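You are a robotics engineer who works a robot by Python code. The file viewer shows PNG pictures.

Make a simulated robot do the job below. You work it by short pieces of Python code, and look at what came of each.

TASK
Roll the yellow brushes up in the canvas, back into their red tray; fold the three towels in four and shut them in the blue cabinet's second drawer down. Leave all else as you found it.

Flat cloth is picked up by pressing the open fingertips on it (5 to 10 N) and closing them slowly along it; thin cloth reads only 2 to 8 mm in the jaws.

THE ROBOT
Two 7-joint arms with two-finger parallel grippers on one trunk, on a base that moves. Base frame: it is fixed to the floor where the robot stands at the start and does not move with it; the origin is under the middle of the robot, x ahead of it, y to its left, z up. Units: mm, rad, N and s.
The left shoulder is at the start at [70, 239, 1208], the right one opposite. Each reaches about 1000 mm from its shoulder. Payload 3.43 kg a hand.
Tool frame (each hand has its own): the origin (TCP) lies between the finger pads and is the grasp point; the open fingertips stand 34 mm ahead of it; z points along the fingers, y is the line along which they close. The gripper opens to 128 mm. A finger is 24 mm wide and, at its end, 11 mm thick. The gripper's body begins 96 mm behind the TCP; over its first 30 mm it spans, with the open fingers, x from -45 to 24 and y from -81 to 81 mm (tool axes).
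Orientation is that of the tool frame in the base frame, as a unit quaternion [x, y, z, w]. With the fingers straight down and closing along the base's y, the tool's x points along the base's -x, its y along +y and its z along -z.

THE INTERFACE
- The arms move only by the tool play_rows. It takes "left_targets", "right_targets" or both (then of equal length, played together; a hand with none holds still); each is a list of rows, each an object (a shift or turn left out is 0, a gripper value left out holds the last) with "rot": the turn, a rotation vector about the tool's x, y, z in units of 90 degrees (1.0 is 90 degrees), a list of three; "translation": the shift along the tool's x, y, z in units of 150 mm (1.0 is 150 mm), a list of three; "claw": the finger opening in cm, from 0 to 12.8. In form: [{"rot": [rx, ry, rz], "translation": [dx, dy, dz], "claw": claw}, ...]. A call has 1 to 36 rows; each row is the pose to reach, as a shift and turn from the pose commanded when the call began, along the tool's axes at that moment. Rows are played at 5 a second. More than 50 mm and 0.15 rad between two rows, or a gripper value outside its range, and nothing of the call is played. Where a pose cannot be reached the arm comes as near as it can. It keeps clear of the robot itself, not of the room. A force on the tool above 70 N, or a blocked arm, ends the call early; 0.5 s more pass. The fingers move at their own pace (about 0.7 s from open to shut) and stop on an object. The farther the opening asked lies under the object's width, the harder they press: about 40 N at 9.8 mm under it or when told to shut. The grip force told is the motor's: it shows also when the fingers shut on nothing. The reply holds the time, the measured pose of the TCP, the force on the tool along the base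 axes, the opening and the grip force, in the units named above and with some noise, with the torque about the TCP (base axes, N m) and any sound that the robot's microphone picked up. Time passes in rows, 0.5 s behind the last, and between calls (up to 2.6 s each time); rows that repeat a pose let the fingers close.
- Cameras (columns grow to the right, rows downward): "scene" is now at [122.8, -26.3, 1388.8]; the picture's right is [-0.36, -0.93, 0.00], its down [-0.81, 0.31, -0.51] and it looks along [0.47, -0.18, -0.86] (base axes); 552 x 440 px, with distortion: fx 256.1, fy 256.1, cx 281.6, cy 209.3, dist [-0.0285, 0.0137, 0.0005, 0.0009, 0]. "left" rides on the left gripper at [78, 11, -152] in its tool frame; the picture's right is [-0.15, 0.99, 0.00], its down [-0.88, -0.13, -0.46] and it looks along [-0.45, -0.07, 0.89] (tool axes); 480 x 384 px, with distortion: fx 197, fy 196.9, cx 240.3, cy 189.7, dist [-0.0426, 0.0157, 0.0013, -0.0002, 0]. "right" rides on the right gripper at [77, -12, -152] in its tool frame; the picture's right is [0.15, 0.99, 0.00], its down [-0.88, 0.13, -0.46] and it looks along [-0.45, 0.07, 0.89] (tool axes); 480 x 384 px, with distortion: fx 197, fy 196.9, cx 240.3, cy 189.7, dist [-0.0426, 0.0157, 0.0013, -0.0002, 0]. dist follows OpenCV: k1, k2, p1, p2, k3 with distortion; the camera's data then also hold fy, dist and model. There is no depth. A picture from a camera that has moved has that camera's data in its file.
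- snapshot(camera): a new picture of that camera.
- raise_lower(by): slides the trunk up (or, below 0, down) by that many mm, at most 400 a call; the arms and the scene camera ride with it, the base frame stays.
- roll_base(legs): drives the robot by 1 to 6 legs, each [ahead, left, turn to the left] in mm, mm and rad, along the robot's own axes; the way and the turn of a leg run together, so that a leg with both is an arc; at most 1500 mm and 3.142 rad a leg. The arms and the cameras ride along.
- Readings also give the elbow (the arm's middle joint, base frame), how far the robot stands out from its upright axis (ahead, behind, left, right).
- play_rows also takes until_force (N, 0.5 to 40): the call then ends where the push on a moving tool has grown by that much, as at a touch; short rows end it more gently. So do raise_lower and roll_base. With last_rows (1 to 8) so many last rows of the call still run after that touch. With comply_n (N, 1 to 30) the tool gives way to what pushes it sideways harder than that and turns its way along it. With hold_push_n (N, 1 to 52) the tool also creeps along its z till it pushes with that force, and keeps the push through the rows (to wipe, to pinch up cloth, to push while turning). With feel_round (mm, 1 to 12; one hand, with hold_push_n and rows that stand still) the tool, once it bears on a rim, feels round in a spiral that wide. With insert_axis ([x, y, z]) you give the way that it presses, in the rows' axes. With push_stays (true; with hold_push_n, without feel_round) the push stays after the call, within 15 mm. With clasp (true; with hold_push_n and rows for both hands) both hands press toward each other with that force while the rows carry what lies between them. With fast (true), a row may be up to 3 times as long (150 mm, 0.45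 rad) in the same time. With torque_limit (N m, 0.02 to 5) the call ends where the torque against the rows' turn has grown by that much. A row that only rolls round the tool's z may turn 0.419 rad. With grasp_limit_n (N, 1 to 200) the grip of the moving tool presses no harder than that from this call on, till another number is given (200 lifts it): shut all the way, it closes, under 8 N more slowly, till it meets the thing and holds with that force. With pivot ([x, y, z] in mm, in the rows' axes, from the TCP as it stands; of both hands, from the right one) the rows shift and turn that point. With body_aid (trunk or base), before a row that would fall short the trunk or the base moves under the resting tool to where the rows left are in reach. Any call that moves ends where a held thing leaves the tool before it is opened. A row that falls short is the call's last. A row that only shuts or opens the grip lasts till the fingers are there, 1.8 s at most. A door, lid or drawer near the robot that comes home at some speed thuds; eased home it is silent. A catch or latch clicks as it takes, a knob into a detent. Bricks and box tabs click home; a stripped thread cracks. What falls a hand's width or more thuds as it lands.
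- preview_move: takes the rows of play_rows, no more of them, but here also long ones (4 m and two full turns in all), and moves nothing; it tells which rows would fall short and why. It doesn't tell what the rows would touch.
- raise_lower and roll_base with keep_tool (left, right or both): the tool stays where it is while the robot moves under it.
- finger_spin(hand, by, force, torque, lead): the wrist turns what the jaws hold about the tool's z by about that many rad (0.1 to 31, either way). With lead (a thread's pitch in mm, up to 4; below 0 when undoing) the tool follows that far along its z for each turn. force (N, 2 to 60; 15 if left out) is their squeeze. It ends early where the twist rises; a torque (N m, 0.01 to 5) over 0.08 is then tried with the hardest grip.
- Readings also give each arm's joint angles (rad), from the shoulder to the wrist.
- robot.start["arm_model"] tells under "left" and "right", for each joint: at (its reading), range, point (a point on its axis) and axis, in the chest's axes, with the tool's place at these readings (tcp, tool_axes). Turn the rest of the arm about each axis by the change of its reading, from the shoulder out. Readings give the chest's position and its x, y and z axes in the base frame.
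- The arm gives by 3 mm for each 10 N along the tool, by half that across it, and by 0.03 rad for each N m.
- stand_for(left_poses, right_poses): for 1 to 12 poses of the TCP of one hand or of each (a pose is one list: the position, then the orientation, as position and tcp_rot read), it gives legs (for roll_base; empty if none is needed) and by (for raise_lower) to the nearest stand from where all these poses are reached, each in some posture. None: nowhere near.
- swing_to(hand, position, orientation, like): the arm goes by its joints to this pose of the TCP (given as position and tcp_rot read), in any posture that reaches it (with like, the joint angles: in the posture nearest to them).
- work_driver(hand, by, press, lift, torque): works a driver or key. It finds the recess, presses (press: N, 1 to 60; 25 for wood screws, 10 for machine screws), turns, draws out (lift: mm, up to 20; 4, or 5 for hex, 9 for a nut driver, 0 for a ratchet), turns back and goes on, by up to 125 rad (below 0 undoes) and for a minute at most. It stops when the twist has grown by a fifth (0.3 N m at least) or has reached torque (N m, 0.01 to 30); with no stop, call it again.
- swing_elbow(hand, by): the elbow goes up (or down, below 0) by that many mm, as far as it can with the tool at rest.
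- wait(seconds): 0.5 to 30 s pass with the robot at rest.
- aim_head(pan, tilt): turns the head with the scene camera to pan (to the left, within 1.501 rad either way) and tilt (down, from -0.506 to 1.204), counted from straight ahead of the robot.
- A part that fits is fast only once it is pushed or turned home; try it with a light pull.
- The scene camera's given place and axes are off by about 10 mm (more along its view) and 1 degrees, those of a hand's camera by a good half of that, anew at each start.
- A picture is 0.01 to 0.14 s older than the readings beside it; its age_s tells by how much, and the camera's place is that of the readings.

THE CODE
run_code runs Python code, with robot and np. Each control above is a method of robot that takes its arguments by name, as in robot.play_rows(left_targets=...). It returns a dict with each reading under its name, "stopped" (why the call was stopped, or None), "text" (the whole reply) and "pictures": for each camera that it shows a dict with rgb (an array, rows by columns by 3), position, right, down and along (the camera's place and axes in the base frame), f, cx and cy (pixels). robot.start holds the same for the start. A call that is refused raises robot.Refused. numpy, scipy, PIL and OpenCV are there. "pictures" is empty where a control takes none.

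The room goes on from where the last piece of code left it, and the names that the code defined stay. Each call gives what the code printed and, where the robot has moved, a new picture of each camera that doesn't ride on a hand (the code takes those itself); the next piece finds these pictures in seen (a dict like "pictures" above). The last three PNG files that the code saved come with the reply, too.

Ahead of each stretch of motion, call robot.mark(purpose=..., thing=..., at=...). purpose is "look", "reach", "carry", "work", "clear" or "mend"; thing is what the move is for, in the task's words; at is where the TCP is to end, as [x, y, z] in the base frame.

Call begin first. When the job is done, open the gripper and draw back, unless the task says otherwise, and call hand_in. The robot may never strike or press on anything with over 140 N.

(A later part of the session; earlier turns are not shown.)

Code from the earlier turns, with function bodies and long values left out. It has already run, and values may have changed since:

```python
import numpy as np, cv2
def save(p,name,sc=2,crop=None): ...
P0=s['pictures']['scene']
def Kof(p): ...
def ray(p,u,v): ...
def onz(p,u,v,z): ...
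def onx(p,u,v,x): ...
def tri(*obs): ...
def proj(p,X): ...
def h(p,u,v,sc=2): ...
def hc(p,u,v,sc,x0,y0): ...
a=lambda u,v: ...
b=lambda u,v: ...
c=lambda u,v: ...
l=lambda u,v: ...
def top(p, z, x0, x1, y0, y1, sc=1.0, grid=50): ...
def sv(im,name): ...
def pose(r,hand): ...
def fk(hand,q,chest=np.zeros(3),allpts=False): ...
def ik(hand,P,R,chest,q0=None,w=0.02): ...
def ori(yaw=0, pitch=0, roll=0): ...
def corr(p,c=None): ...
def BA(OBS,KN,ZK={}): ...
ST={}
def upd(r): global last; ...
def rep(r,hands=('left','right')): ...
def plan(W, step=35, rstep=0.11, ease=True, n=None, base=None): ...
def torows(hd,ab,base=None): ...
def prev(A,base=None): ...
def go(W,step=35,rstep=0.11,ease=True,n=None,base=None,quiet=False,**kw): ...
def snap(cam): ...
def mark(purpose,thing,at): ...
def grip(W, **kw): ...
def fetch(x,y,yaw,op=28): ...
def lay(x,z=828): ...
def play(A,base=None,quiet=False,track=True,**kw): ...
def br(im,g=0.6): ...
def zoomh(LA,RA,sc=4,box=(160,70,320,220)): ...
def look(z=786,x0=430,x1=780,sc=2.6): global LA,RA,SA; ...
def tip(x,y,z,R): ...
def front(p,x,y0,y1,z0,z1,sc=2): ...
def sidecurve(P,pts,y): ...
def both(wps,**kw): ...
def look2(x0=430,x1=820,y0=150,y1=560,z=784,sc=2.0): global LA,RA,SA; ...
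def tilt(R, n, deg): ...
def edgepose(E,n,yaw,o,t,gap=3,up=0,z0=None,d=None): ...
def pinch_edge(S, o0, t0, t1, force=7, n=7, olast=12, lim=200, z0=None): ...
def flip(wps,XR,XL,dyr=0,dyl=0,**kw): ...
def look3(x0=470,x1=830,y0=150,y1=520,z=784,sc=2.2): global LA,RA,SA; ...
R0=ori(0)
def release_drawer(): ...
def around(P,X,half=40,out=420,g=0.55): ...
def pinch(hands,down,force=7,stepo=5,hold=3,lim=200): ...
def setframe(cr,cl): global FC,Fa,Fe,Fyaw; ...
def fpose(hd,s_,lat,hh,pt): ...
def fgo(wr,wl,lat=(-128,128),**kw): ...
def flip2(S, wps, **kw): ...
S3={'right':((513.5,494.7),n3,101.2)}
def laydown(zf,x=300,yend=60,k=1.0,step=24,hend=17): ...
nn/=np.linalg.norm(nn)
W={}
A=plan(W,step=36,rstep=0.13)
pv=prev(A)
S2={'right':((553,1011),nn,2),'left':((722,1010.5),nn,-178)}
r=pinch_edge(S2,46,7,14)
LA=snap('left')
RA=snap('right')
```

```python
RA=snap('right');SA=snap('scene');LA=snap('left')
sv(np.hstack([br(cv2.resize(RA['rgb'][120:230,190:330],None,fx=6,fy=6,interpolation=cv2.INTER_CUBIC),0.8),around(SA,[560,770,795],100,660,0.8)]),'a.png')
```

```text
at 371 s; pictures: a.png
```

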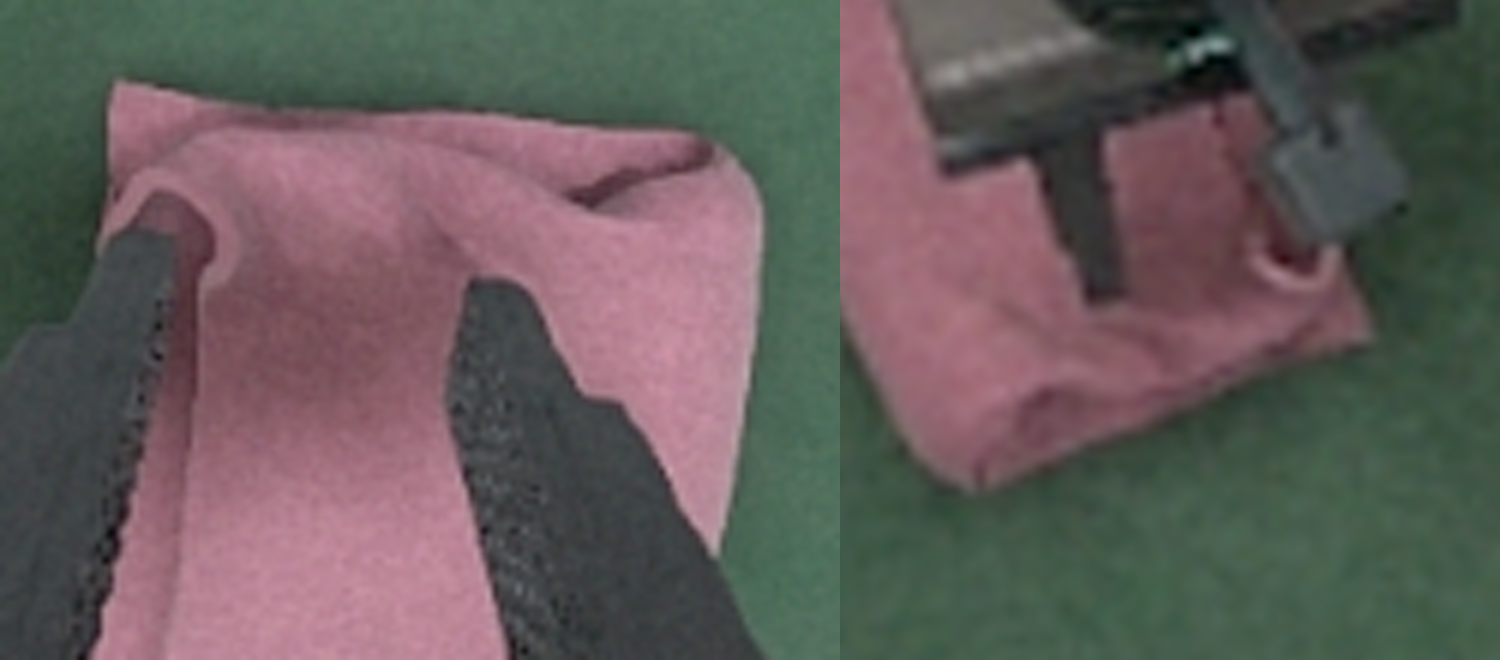

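```python
def ar_uv(P,X,half,out,a,b):
    u,v=proj(P,X)[0];d=np.linalg.norm(np.array(X)-P['position']);hp=half*P['f']/d
    return (u-hp+a*2*hp/out,v-hp+b*2*hp/out)
for nm,(a,b),(c,d) in [('loop',(160,178),(460,282)),('loop2',(228,255),(418,255)),('corner',(118,80),(535,340)),('foldcorner',(715,140),(135,490)),('tip',(495,280),(262,302))]:
    uvR=(190+(a+.5)/6-.5,120+(b+.5)/6-.5);uvS=ar_uv(SA,[560,770,795],100,660,c,d)
    try: print(nm,tri([(RA,uvR),(SA,uvS)]))
    except Exception as e: print(e)
```

```text
not enough values to unpack (expected 3, got 2)
not enough values to unpack (expected 3, got 2)
not enough values to unpack (expected 3, got 2)
not enough values to unpack (expected 3, got 2)
not enough values to unpack (expected 3, got 2)
at 371 s; pictures: none, as the robot has not moved
```

```python
for nm,(a,b),(c,d) in [('loop',(160,178),(460,282)),('loop2',(228,255),(418,255)),('corner',(118,80),(535,340)),('foldcorner',(715,140),(135,490)),('tip',(495,280),(262,302))]:
    uvR=(190+(a+.5)/6-.5,120+(b+.5)/6-.5);uvS=ar_uv(SA,[560,770,795],100,660,c,d)
    print(nm,tri((RA,*uvR),(SA,*uvS)), onz(RA,*uvR,785))
```

```text
loop (array([550.19, 729.16, 825.53]), [2.9, 2.9]) [561.11 723.92 785.  ]
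loop2 (array([561.11, 740.99, 828.11]), [0.7, 0.7]) [575.73 740.83 785.  ]
corner (array([540.81, 712.74, 790.5 ]), [0.7, 0.7]) [542.07 712.8  785.  ]
foldcorner (array([531.13, 836.69, 790.05]), [0.0, 0.0]) [532.01 838.7  785.  ]
tip (array([554.99, 787.9 , 838.31]), [1.8, 1.8]) [571.09 800.33 785.  ]
at 371 s; pictures: none, as the robot has not moved
```

```python
n3=np.array([0.996,0.087])
S3={'right':((535,783),n3,95)}
p,R=edgepose(*S3['right'],60,10,up=15)
W={'right':[(p+[0,-6,38],tilt(ori(70),n3,7),58),(p+[0,0,14],R,60)],'left':[([700,930,884],None,None),([650,1010,900],None,None)]}
A=plan(W,step=30,rstep=0.13);pv=prev(A)
if 'every row' in pv['text']:
    mark('reach','pink towel',p+[0,0,14]);play(A)
    RA=snap('right');SA=snap('scene');LA=snap('left')
    sv(np.hstack([br(cv2.resize(RA['rgb'][70:230,130:330],None,fx=4,fy=4,interpolation=cv2.INTER_CUBIC),0.8),around(SA,[630,790,790],150,640,0.8)]),'a.png')
    sv(np.hstack([top(P,788,490,800,670,920,2) for P in (RA,SA,LA)]),'b.png')
```

```text
16 rows: every row is in reach
t 375.5 stopped: None
  right [555.8, 785.2, 848.8] z [ 0.17  0.01 -0.99] F [0.4, 0.5, 0.8] open 60.5 grip 0.1 elb [566.0, 468.0, 1195.0] q [ 1.11  0.36 -1.98  2.01  0.74 -1.33  0.22]
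  left [650.1, 1010.4, 898.7] z [-0.  0. -1.] F [0.1, 0.3, 0.0] open 47.6 grip 0.1 elb [552.0, 1304.0, 1273.0] q [ 1.28  0.64 -1.88  1.88  1.17 -1.2  -1.75]
  # left joints allow a turn about the tool's z of: [1.396, -5.411]
  # right joints allow a turn about the tool's z of: [4.189, -3.665]
at 376 s; pictures: scene, a.png, b.png
```

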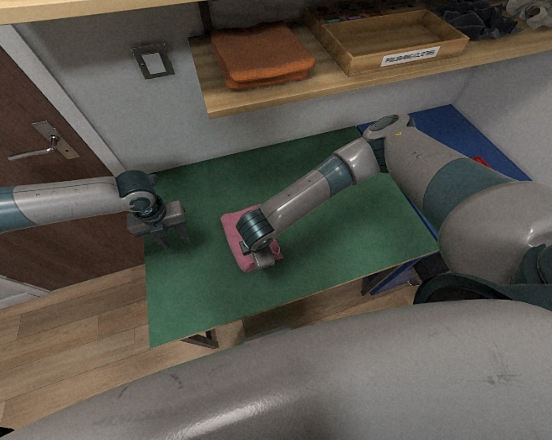

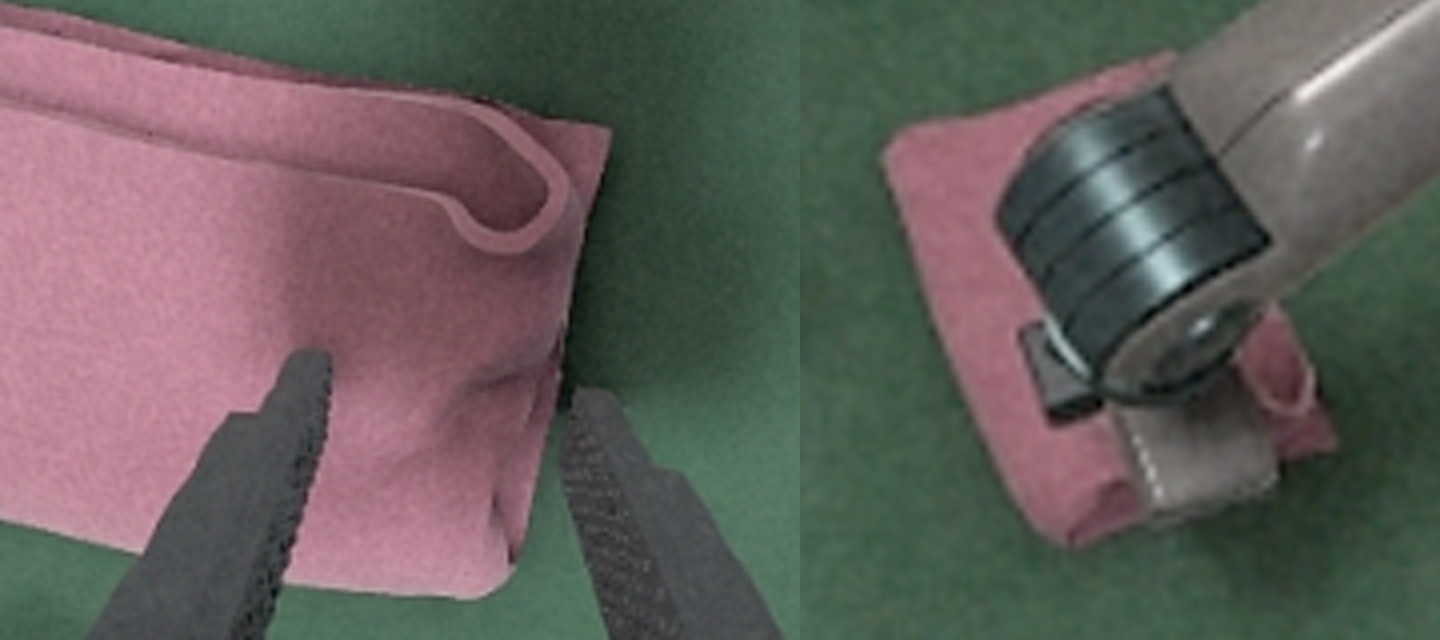

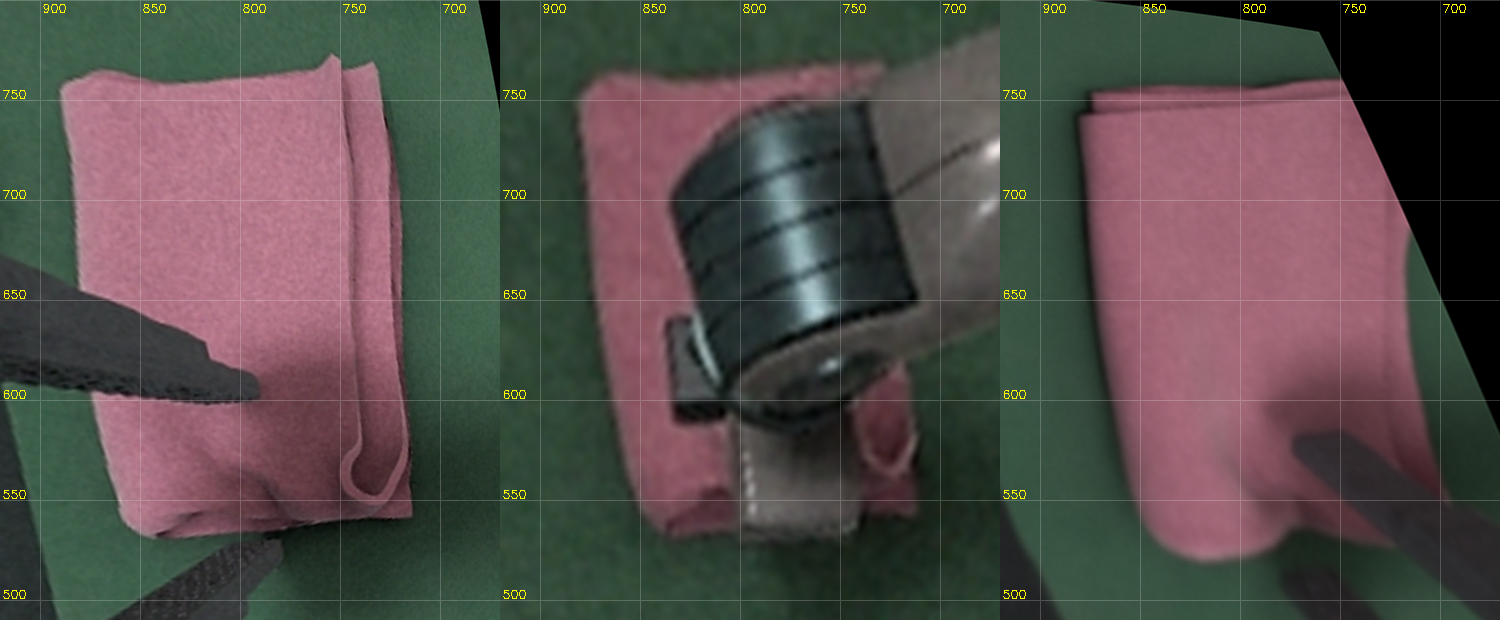

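```python
S3={'right':((536,783),n3,95)}
p,R=edgepose(*S3['right'],60,10,up=10)
mark('reach','pink towel',p-[0,0,10])
go({'right':[(p,R,60)]},n=1,ease=False,quiet=True)
r=pinch_edge(S3,60,10,22,olast=24,force=8)
RA=snap('right');SA=snap('scene');LA=snap('left')
sv(np.hstack([br(cv2.resize(RA['rgb'][70:230,130:330],None,fx=4,fy=4,interpolation=cv2.INTER_CUBIC),0.8),around(LA,[570,790,790],110,640,0.8)]),'a.png')
```

```text
t 380.5 stopped: None
  right [552.6, 784.6, 819.3] z [ 0.38  0.03 -0.92] F [-1.1, -0.4, 7.3] open 12.2 grip 37.0 elb [542.0, 469.0, 1154.0] q [ 1.    0.36 -2.04  2.02  0.38 -1.41  0.33]
  # right joints allow a turn about the tool's z of: [4.363, -3.84]
at 381 s; pictures: scene, a.png
```

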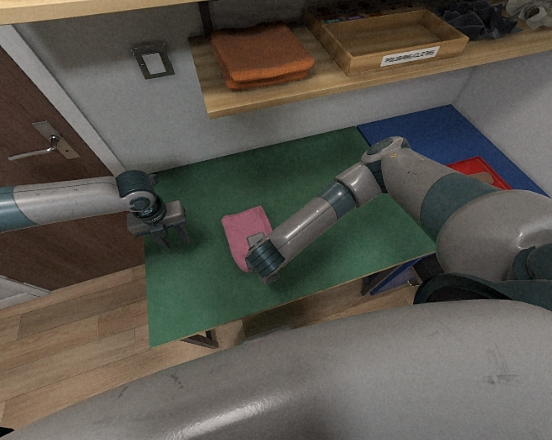

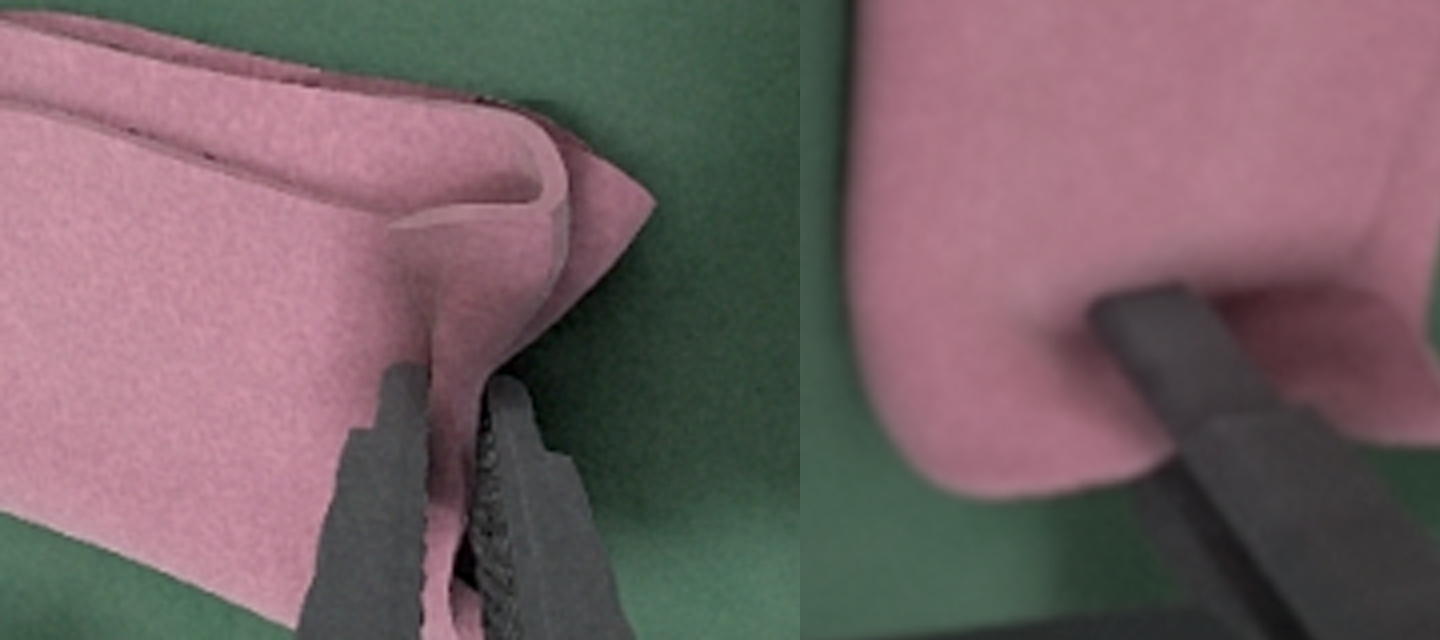

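```python
w=[]
for x,z,t,yw in((580,830,18,95),(596,915,10,92),(580,1005,5,85)):
    R=tilt(ori(yw),n3,t);w.append((tip(x,786,z,R),R))
A=plan({'right':w},step=26);pv=prev(A)
if 'every row' in pv['text']:
    mark('carry','pink towel',w[-1][0]);play(A)
    RA=snap('right');SA=snap('scene');LA=snap('left')
    sv(np.hstack([br(cv2.resize(RA['rgb'][70:230,130:330],None,fx=3,fy=3,interpolation=cv2.INTER_CUBIC),0.8),around(LA,[590,790,890],150,480,0.8),around(SA,[590,790,900],150,480,0.8)]),'a.png')
```

```text
12 rows: every row is in reach
t 383.6 stopped: None
  right [578.3, 785.5, 1036.0] z [ 0.08  0.01 -1.  ] F [0.4, 0.2, -0.6] open 11.6 grip 33.4 elb [598.0, 449.0, 1304.0] q [ 1.37  0.41 -1.71  2.2   1.21 -1.52  0.32]
  # right joints allow a turn about the tool's z of: [2.793, -3.491]
at 385 s; pictures: scene, a.png
```

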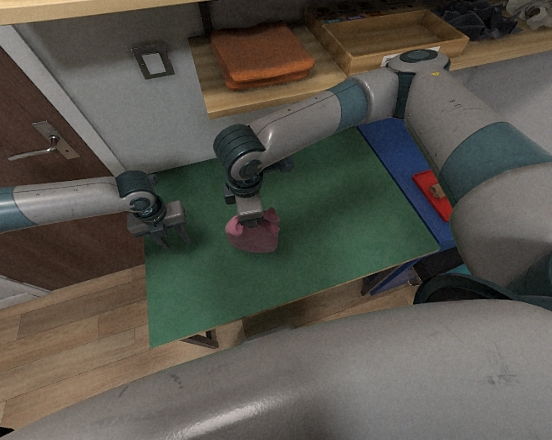

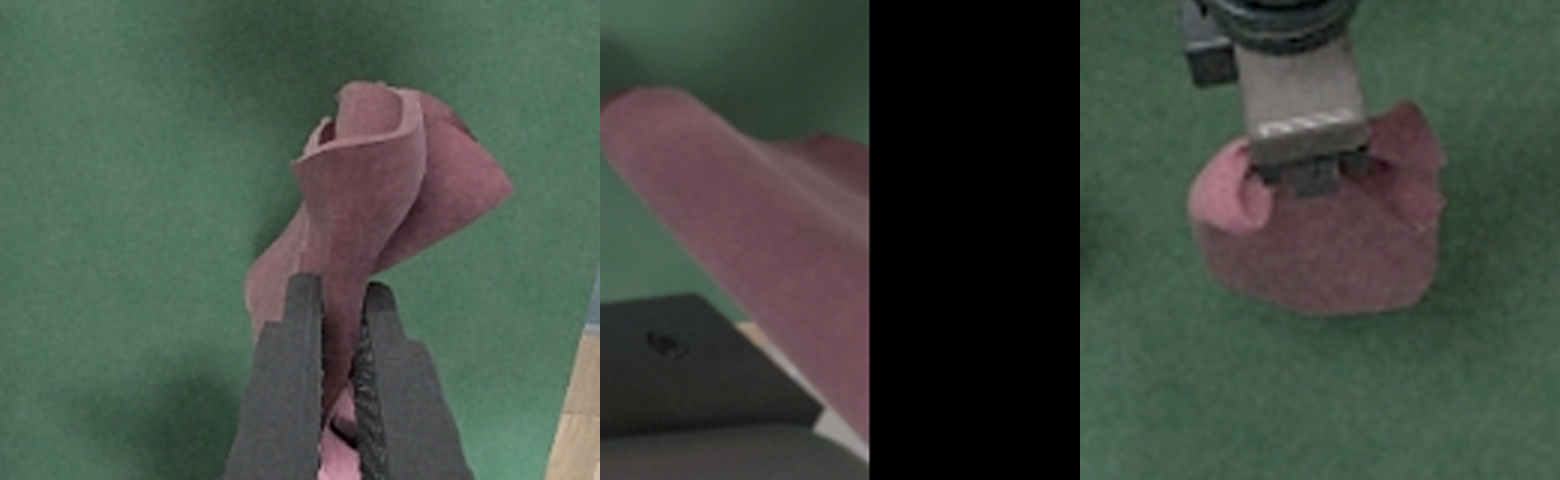

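```python
mark('carry','pink towel',[575,478,1036])
r=upd(robot.roll_base(legs=[[-4,-308,0.007]]));print(r['stopped'],r['robot x, y, heading'],r['chest position'],r['left_position'],r['right_position'],r['right_opening'])
W={'right':[([548,260,1040],ori(55)),([485,90,1040],ori(30)),([380,-60,1005],ori(8)),([305,-92,880],R0),([300,-105,780],R0)]}
A=plan(W,step=40);pv=prev(A)
if 'every row' in pv['text'] and r['right_opening']>9:
    mark('carry','pink towel',[300,-105,780]);play(A)
    RA=snap('right');SA=snap('scene')
    sv(br(cv2.resize(RA['rgb'],None,fx=2,fy=2,interpolation=cv2.INTER_CUBIC),0.8),'a.png')
    sv(top(RA,505,180,440,-260,160,2.0),'b.png')
```

```text
None [126.1, 531.8, -0.005] [135.5, 530.0, 1387.3] [643.3, 707.1, 898.6] [573.1, 481.5, 1035.7] 11.6
26 rows: every row is in reach
t 394.0 stopped: None
  right [299.6, -105.4, 780.4] z [ 0.   -0.01 -1.  ] F [0.2, 0.3, -0.1] open 11.2 grip 32.1 elb [219.0, -136.0, 1345.0] q [ 0.89  1.53 -2.23  1.74  0.88 -0.3   0.73]
  # right joints allow a turn about the tool's z of: [2.269, -3.665]
at 395 s; pictures: scene, a.png, b.png
```

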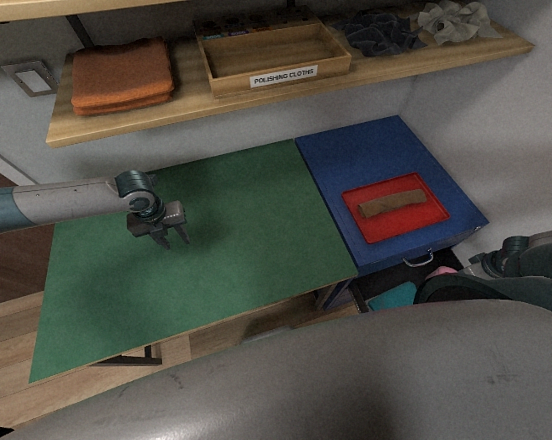

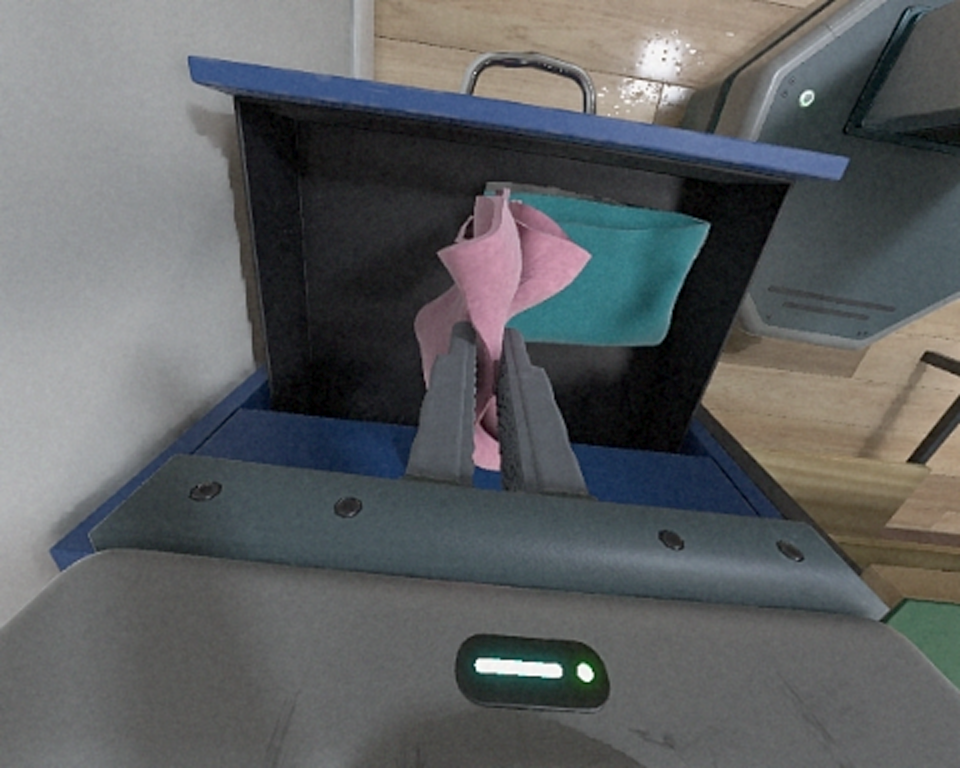

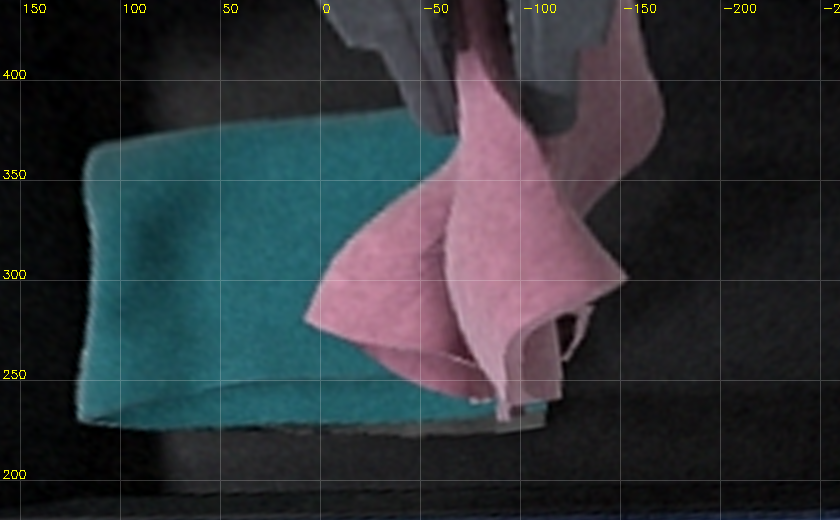

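```python
mark('carry','pink towel',[302,66,563])
laydown(508,x=302,yend=60,k=0.92,hend=20)
RA=snap('right')
sv(br(cv2.resize(RA['rgb'],None,fx=2,fy=2,interpolation=cv2.INTER_CUBIC),0.8),'a.png')
sv(top(RA,518,180,440,-200,160,2.5),'b.png')
```

```text
16 rows: every row is in reach
t 399.2 stopped: None
  right [301.9, 64.0, 562.6] z [ 0.   -0.14 -0.99] F [0.6, -1.9, 2.1] open 11.2 grip 32.9 elb [264.0, -29.0, 1109.0] q [ 0.24  0.92 -1.7   1.4   0.25 -0.63  1.42]
  # right joints allow a turn about the tool's z of: [3.84, -5.236]
at 400 s; pictures: scene, a.png, b.png
```

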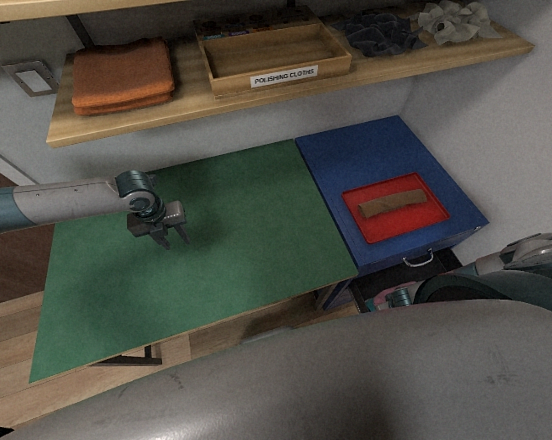

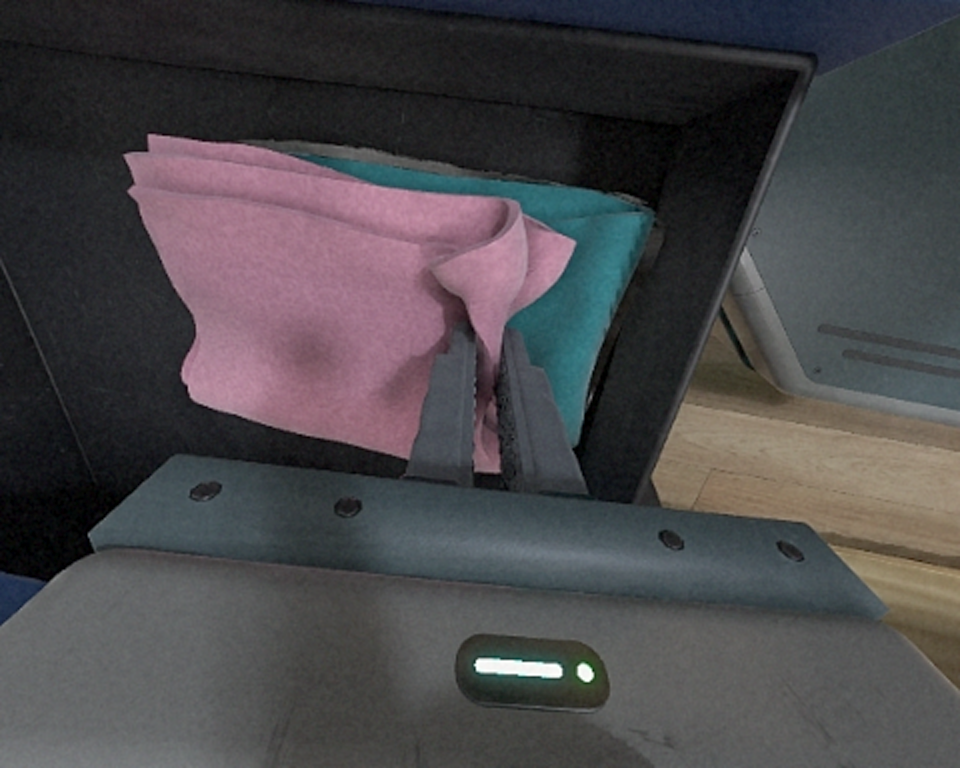

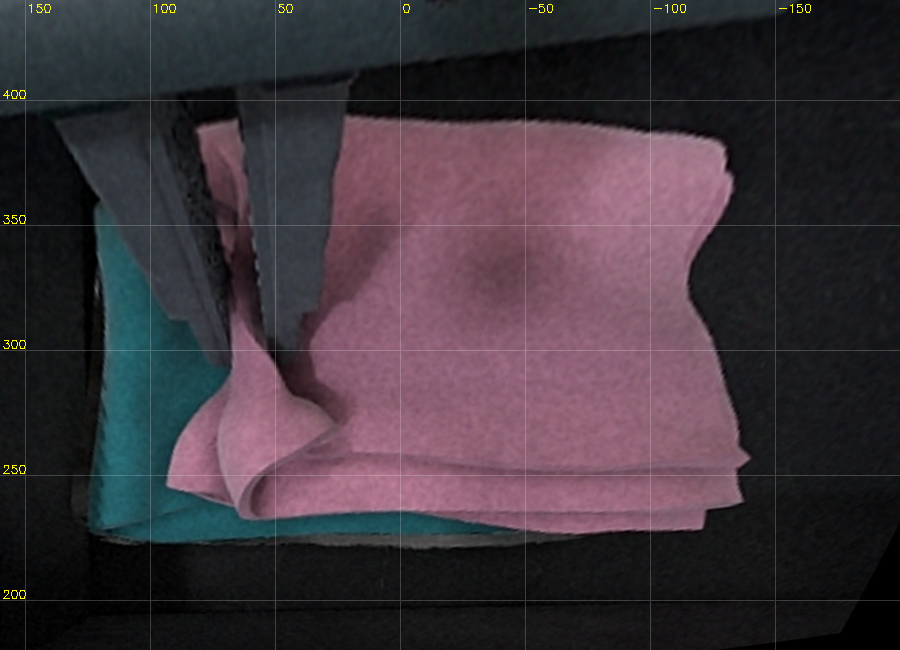

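```python
release_drawer()
RA=snap('right')
sv(br(cv2.resize(RA['rgb'][40:220,110:330],None,fx=5,fy=5,interpolation=cv2.INTER_CUBIC),0.8),'a.png')
sv(top(RA,518,180,440,-200,160,2.5),'b.png')
```

```text
t 403.5 stopped: None
  right [306.9, 44.8, 721.3] z [-0.  0. -1.] F [0.5, 0.2, -0.1] open 59.2 grip 0.1 elb [245.0, -114.0, 1251.0] q [ 0.37  1.3  -1.72  1.89  0.39 -0.61  1.28]
  # right joints allow a turn about the tool's z of: [1.92, -4.712]
at 404 s; pictures: scene, a.png, b.png
```

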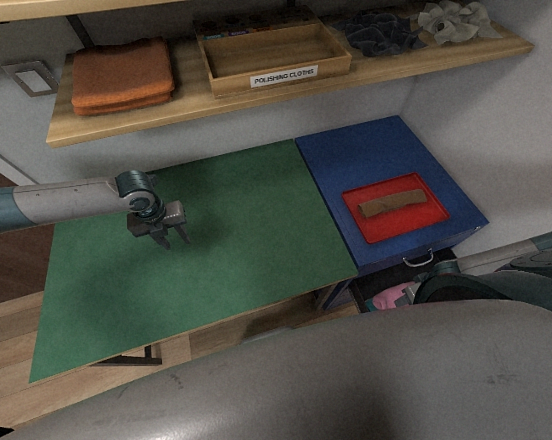

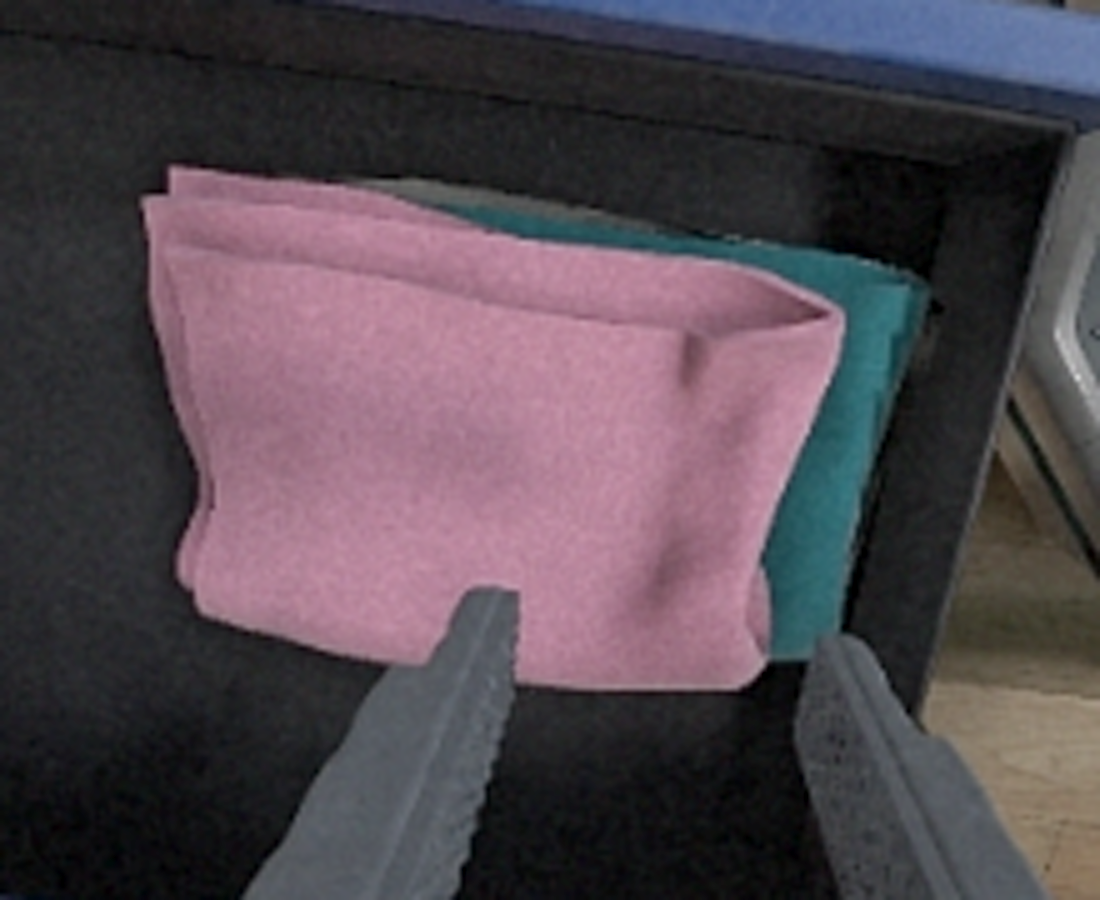

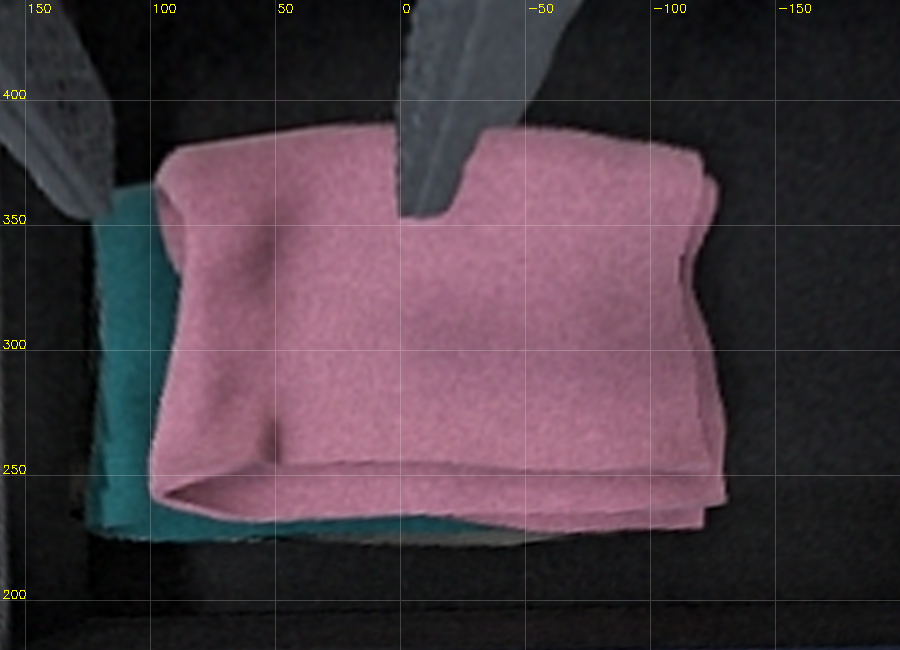

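```python
sv(br(top(RA,612,100,300,-200,220,2.5),0.7),'a.png')
def PP(x,p,y=55,z=572): 
    R=ori(0,p);return (tip(x,y,z,R),R)
Wa={'right':[(tip(215,50,680,ori(0,8)),ori(0,8),35),PP(140,18,z=640)+(16,),PP(140,24)+(16,)]}
A=plan(Wa,step=32);pv=prev(A)
Wb={'right':[Wa['right'][i] for i in range(3)]+[PP(280,36),PP(415,48),PP(445,48)]}
A2=plan(Wb,step=32);pv=prev(A2)
```

```text
11 rows: every row is in reach
21 rows: every row is in reach
at 404 s; pictures: scene, a.png
```

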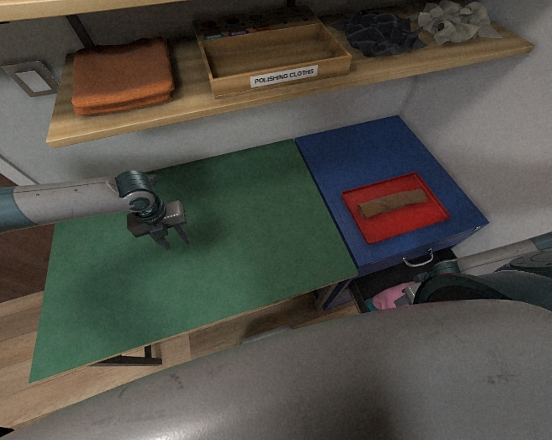

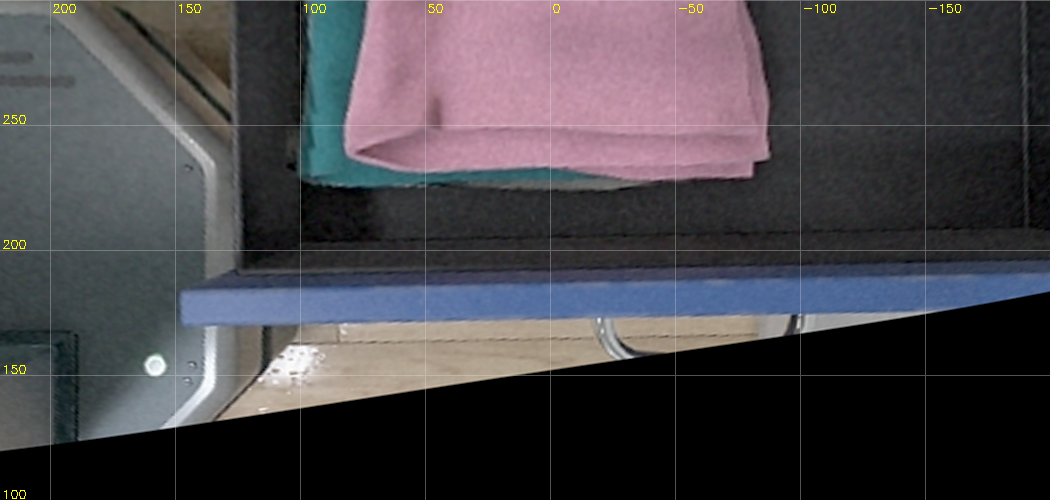

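```python
mark('reach','second drawer',PP(148,25)[0])
Wa={'right':[(tip(215,50,680,ori(0,8)),ori(0,8),35),PP(142,18,z=640)+(16,),PP(148,25)+(16,)]}
r=go(Wa,step=32)
if not r['stopped'] and abs(r['right_contact_force'][0])<4:
    mark('work','second drawer',PP(412,48,y=60)[0])
    r=go({'right':[PP(170,27),PP(290,38,y=58),PP(412,48,y=60)]},step=17)
RA=snap('right')
sv(br(cv2.resize(RA['rgb'],None,fx=2,fy=2,interpolation=cv2.INTER_CUBIC),0.7),'a.png')
```

```text
t 406.8 stopped: None
  right [133.7, 55.2, 603.2] z [ 0.42  0.01 -0.91] F [-0.5, 0.7, 0.9] open 15.6 grip 0.0 elb [117.0, -43.0, 1130.0] q [-0.31  0.97 -1.53  1.36 -1.18 -0.78  2.58]
  # right joints allow a turn about the tool's z of: [0.524, -5.76]
t 411.0 stopped: None
  right [385.3, 61.2, 593.7] z [ 0.73  0.01 -0.68] F [-5.0, 1.1, -1.3] open 15.6 grip 0.1 elb [185.0, -13.0, 1084.0] q [-0.06  0.86 -1.42  1.19 -1.35 -0.79  2.69]
  # right joints allow a turn about the tool's z of: [0.175, -5.934]
at 411 s; pictures: scene, a.png
```

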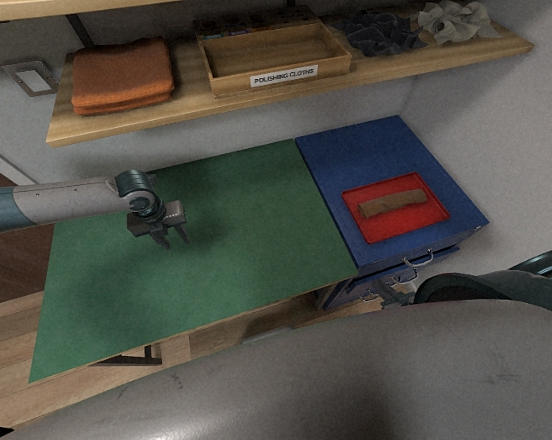

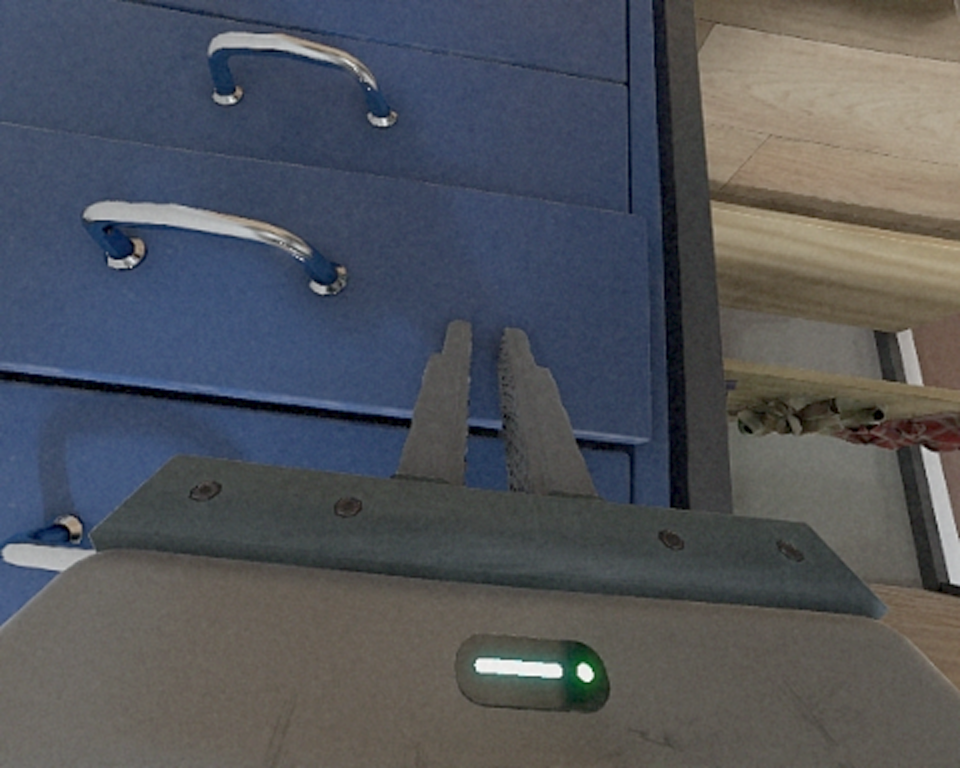

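```python
mark('work','second drawer',PP(440,48,y=61)[0])
A={'right':[PP(x,48,y=61)+(None,) for x in (417,422,427,431,435,438,441,444,447,450)]}
r=play(A,until_force=12)
print(r['text'][:600])
RA=snap('right')
sv(br(cv2.resize(RA['rgb'],None,fx=2,fy=2,interpolation=cv2.INTER_CUBIC),0.7),'a.png')
print(ST['right']['p']+34*ST['right']['R'][:,2])
```

```text
t 413.4 stopped: stopped in row 9 (right hand): the force on the tool changed by as much as was asked; the commanded pose now lies on the row's line, as far along as the tool got
  right [409.9, 61.3, 595.0] z [ 0.74 -0.   -0.67] F [-4.9, -0.1, 1.1] open 15.3 grip 0.0 elb [193.0, -11.0, 1082.0] q [-0.04  0.85 -1.4   1.18 -1.34 -0.76  2.67]
  # right joints allow a turn about the tool's z of: [0.349, -5.934]
  # heard: click
  # stopped in row 9 (right hand): the force on the tool changed by as much as was asked; the commanded pose now lies on the row's line, as far along as the tool got
time_s: 413.4
left_position: [643.4, 707.4, 898.3]
left_tcp_rot: [1.0, 0.02, -0.002, 0.0]
left_contact_force: [-0.3, 0.5, 0.4]
left_torque: [-0.1, -0.08, 0.01]
left_opening: 47.6
left_finger_force: 0.0
left_joint angles: [1.272, 0.646, -1.88, 1.873, 1.173, -1.192, -1.756]
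left_elbow: [543.0, 1002.0, 1272.0]
right_position: [409.9, 61.3, 595.0]
right_tcp_rot: [0.0, 0.914, -0.002, 0.407]
right_contact_force: [-4.9, -0.1, 1.1]
right_torque: [-0.14, -0.07, -0.17]
right_opening: 15.3
right_finger_force: 0.0
right_joint angles: [-0.037, 0.855, -1.396, 1.18, -1.34, -0.764, 2.67]
right_elbow: [193.0, 
[435.17  61.18 572.25]
at 413 s; pictures: scene, a.png
```

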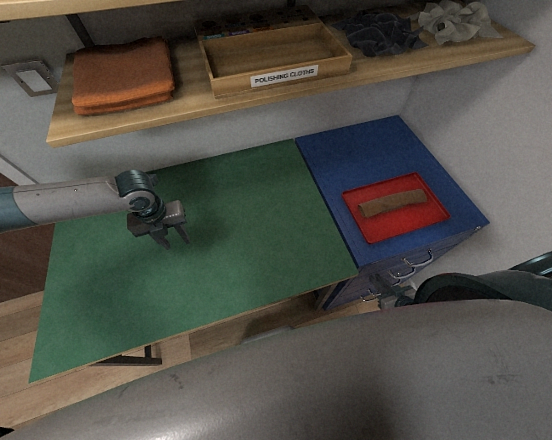

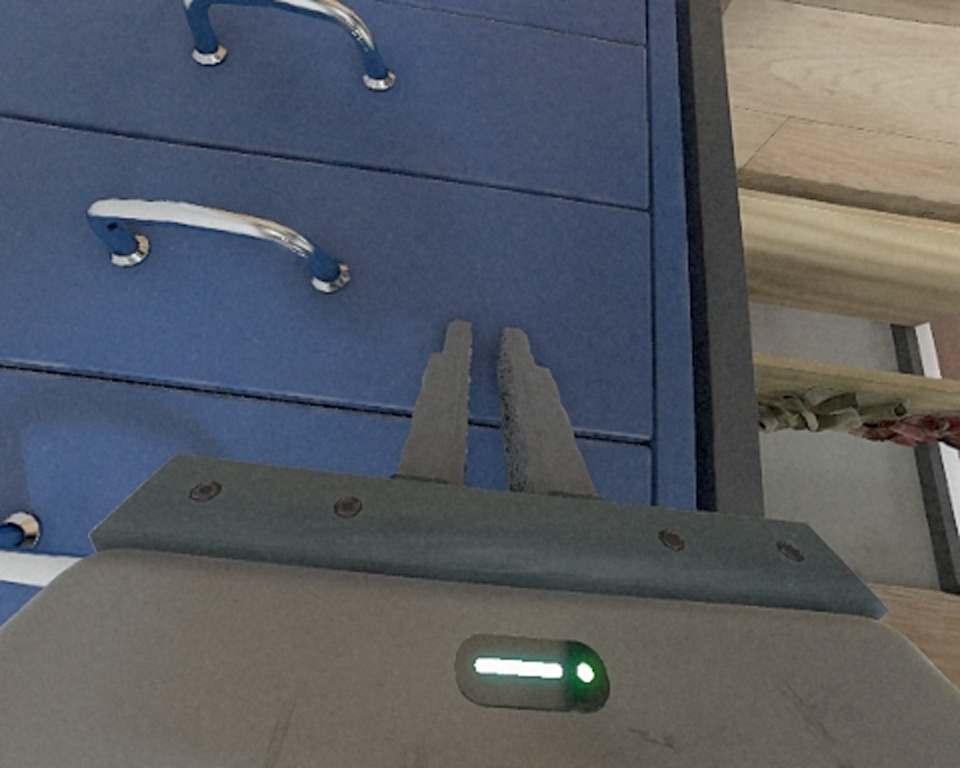

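```python
W={'right':[PP(395,45,y=62,z=590)+(25,),PP(290,28,y=75,z=680)+(70,)]}
A=plan(W,step=30);pv=prev(A)
if 'every row' in pv['text']:
    mark('clear','second drawer',W['right'][-1][0]);play(A)
RA=snap('right');SA=snap('scene')
sv(br(cv2.resize(RA['rgb'],None,fx=2,fy=2,interpolation=cv2.INTER_CUBIC),0.7),'a.png')
sv(br(cv2.resize(SA['rgb'],None,fx=2.4,fy=2.4,interpolation=cv2.INTER_CUBIC),0.8),'b.png')
sv(np.hstack([top(SA,790,430,830,-300,200,1.5),top(corr(dict(P0,cam='scene')) if 'cam' not in P0 else P0,790,430,830,-300,200,1.5)]),'c.png')
```

```text
8 rows: every row is in reach
t 415.6 stopped: None
  right [274.2, 74.8, 709.6] z [ 0.47 -0.   -0.88] F [-0.4, 0.3, 0.3] open 70.0 grip 0.0 elb [172.0, -98.0, 1208.0] q [-0.16  1.21 -1.46  1.85 -0.82 -0.81  2.17]
  # right joints allow a turn about the tool's z of: [0.873, -5.411]
at 416 s; pictures: scene, a.png, b.png, c.png
```

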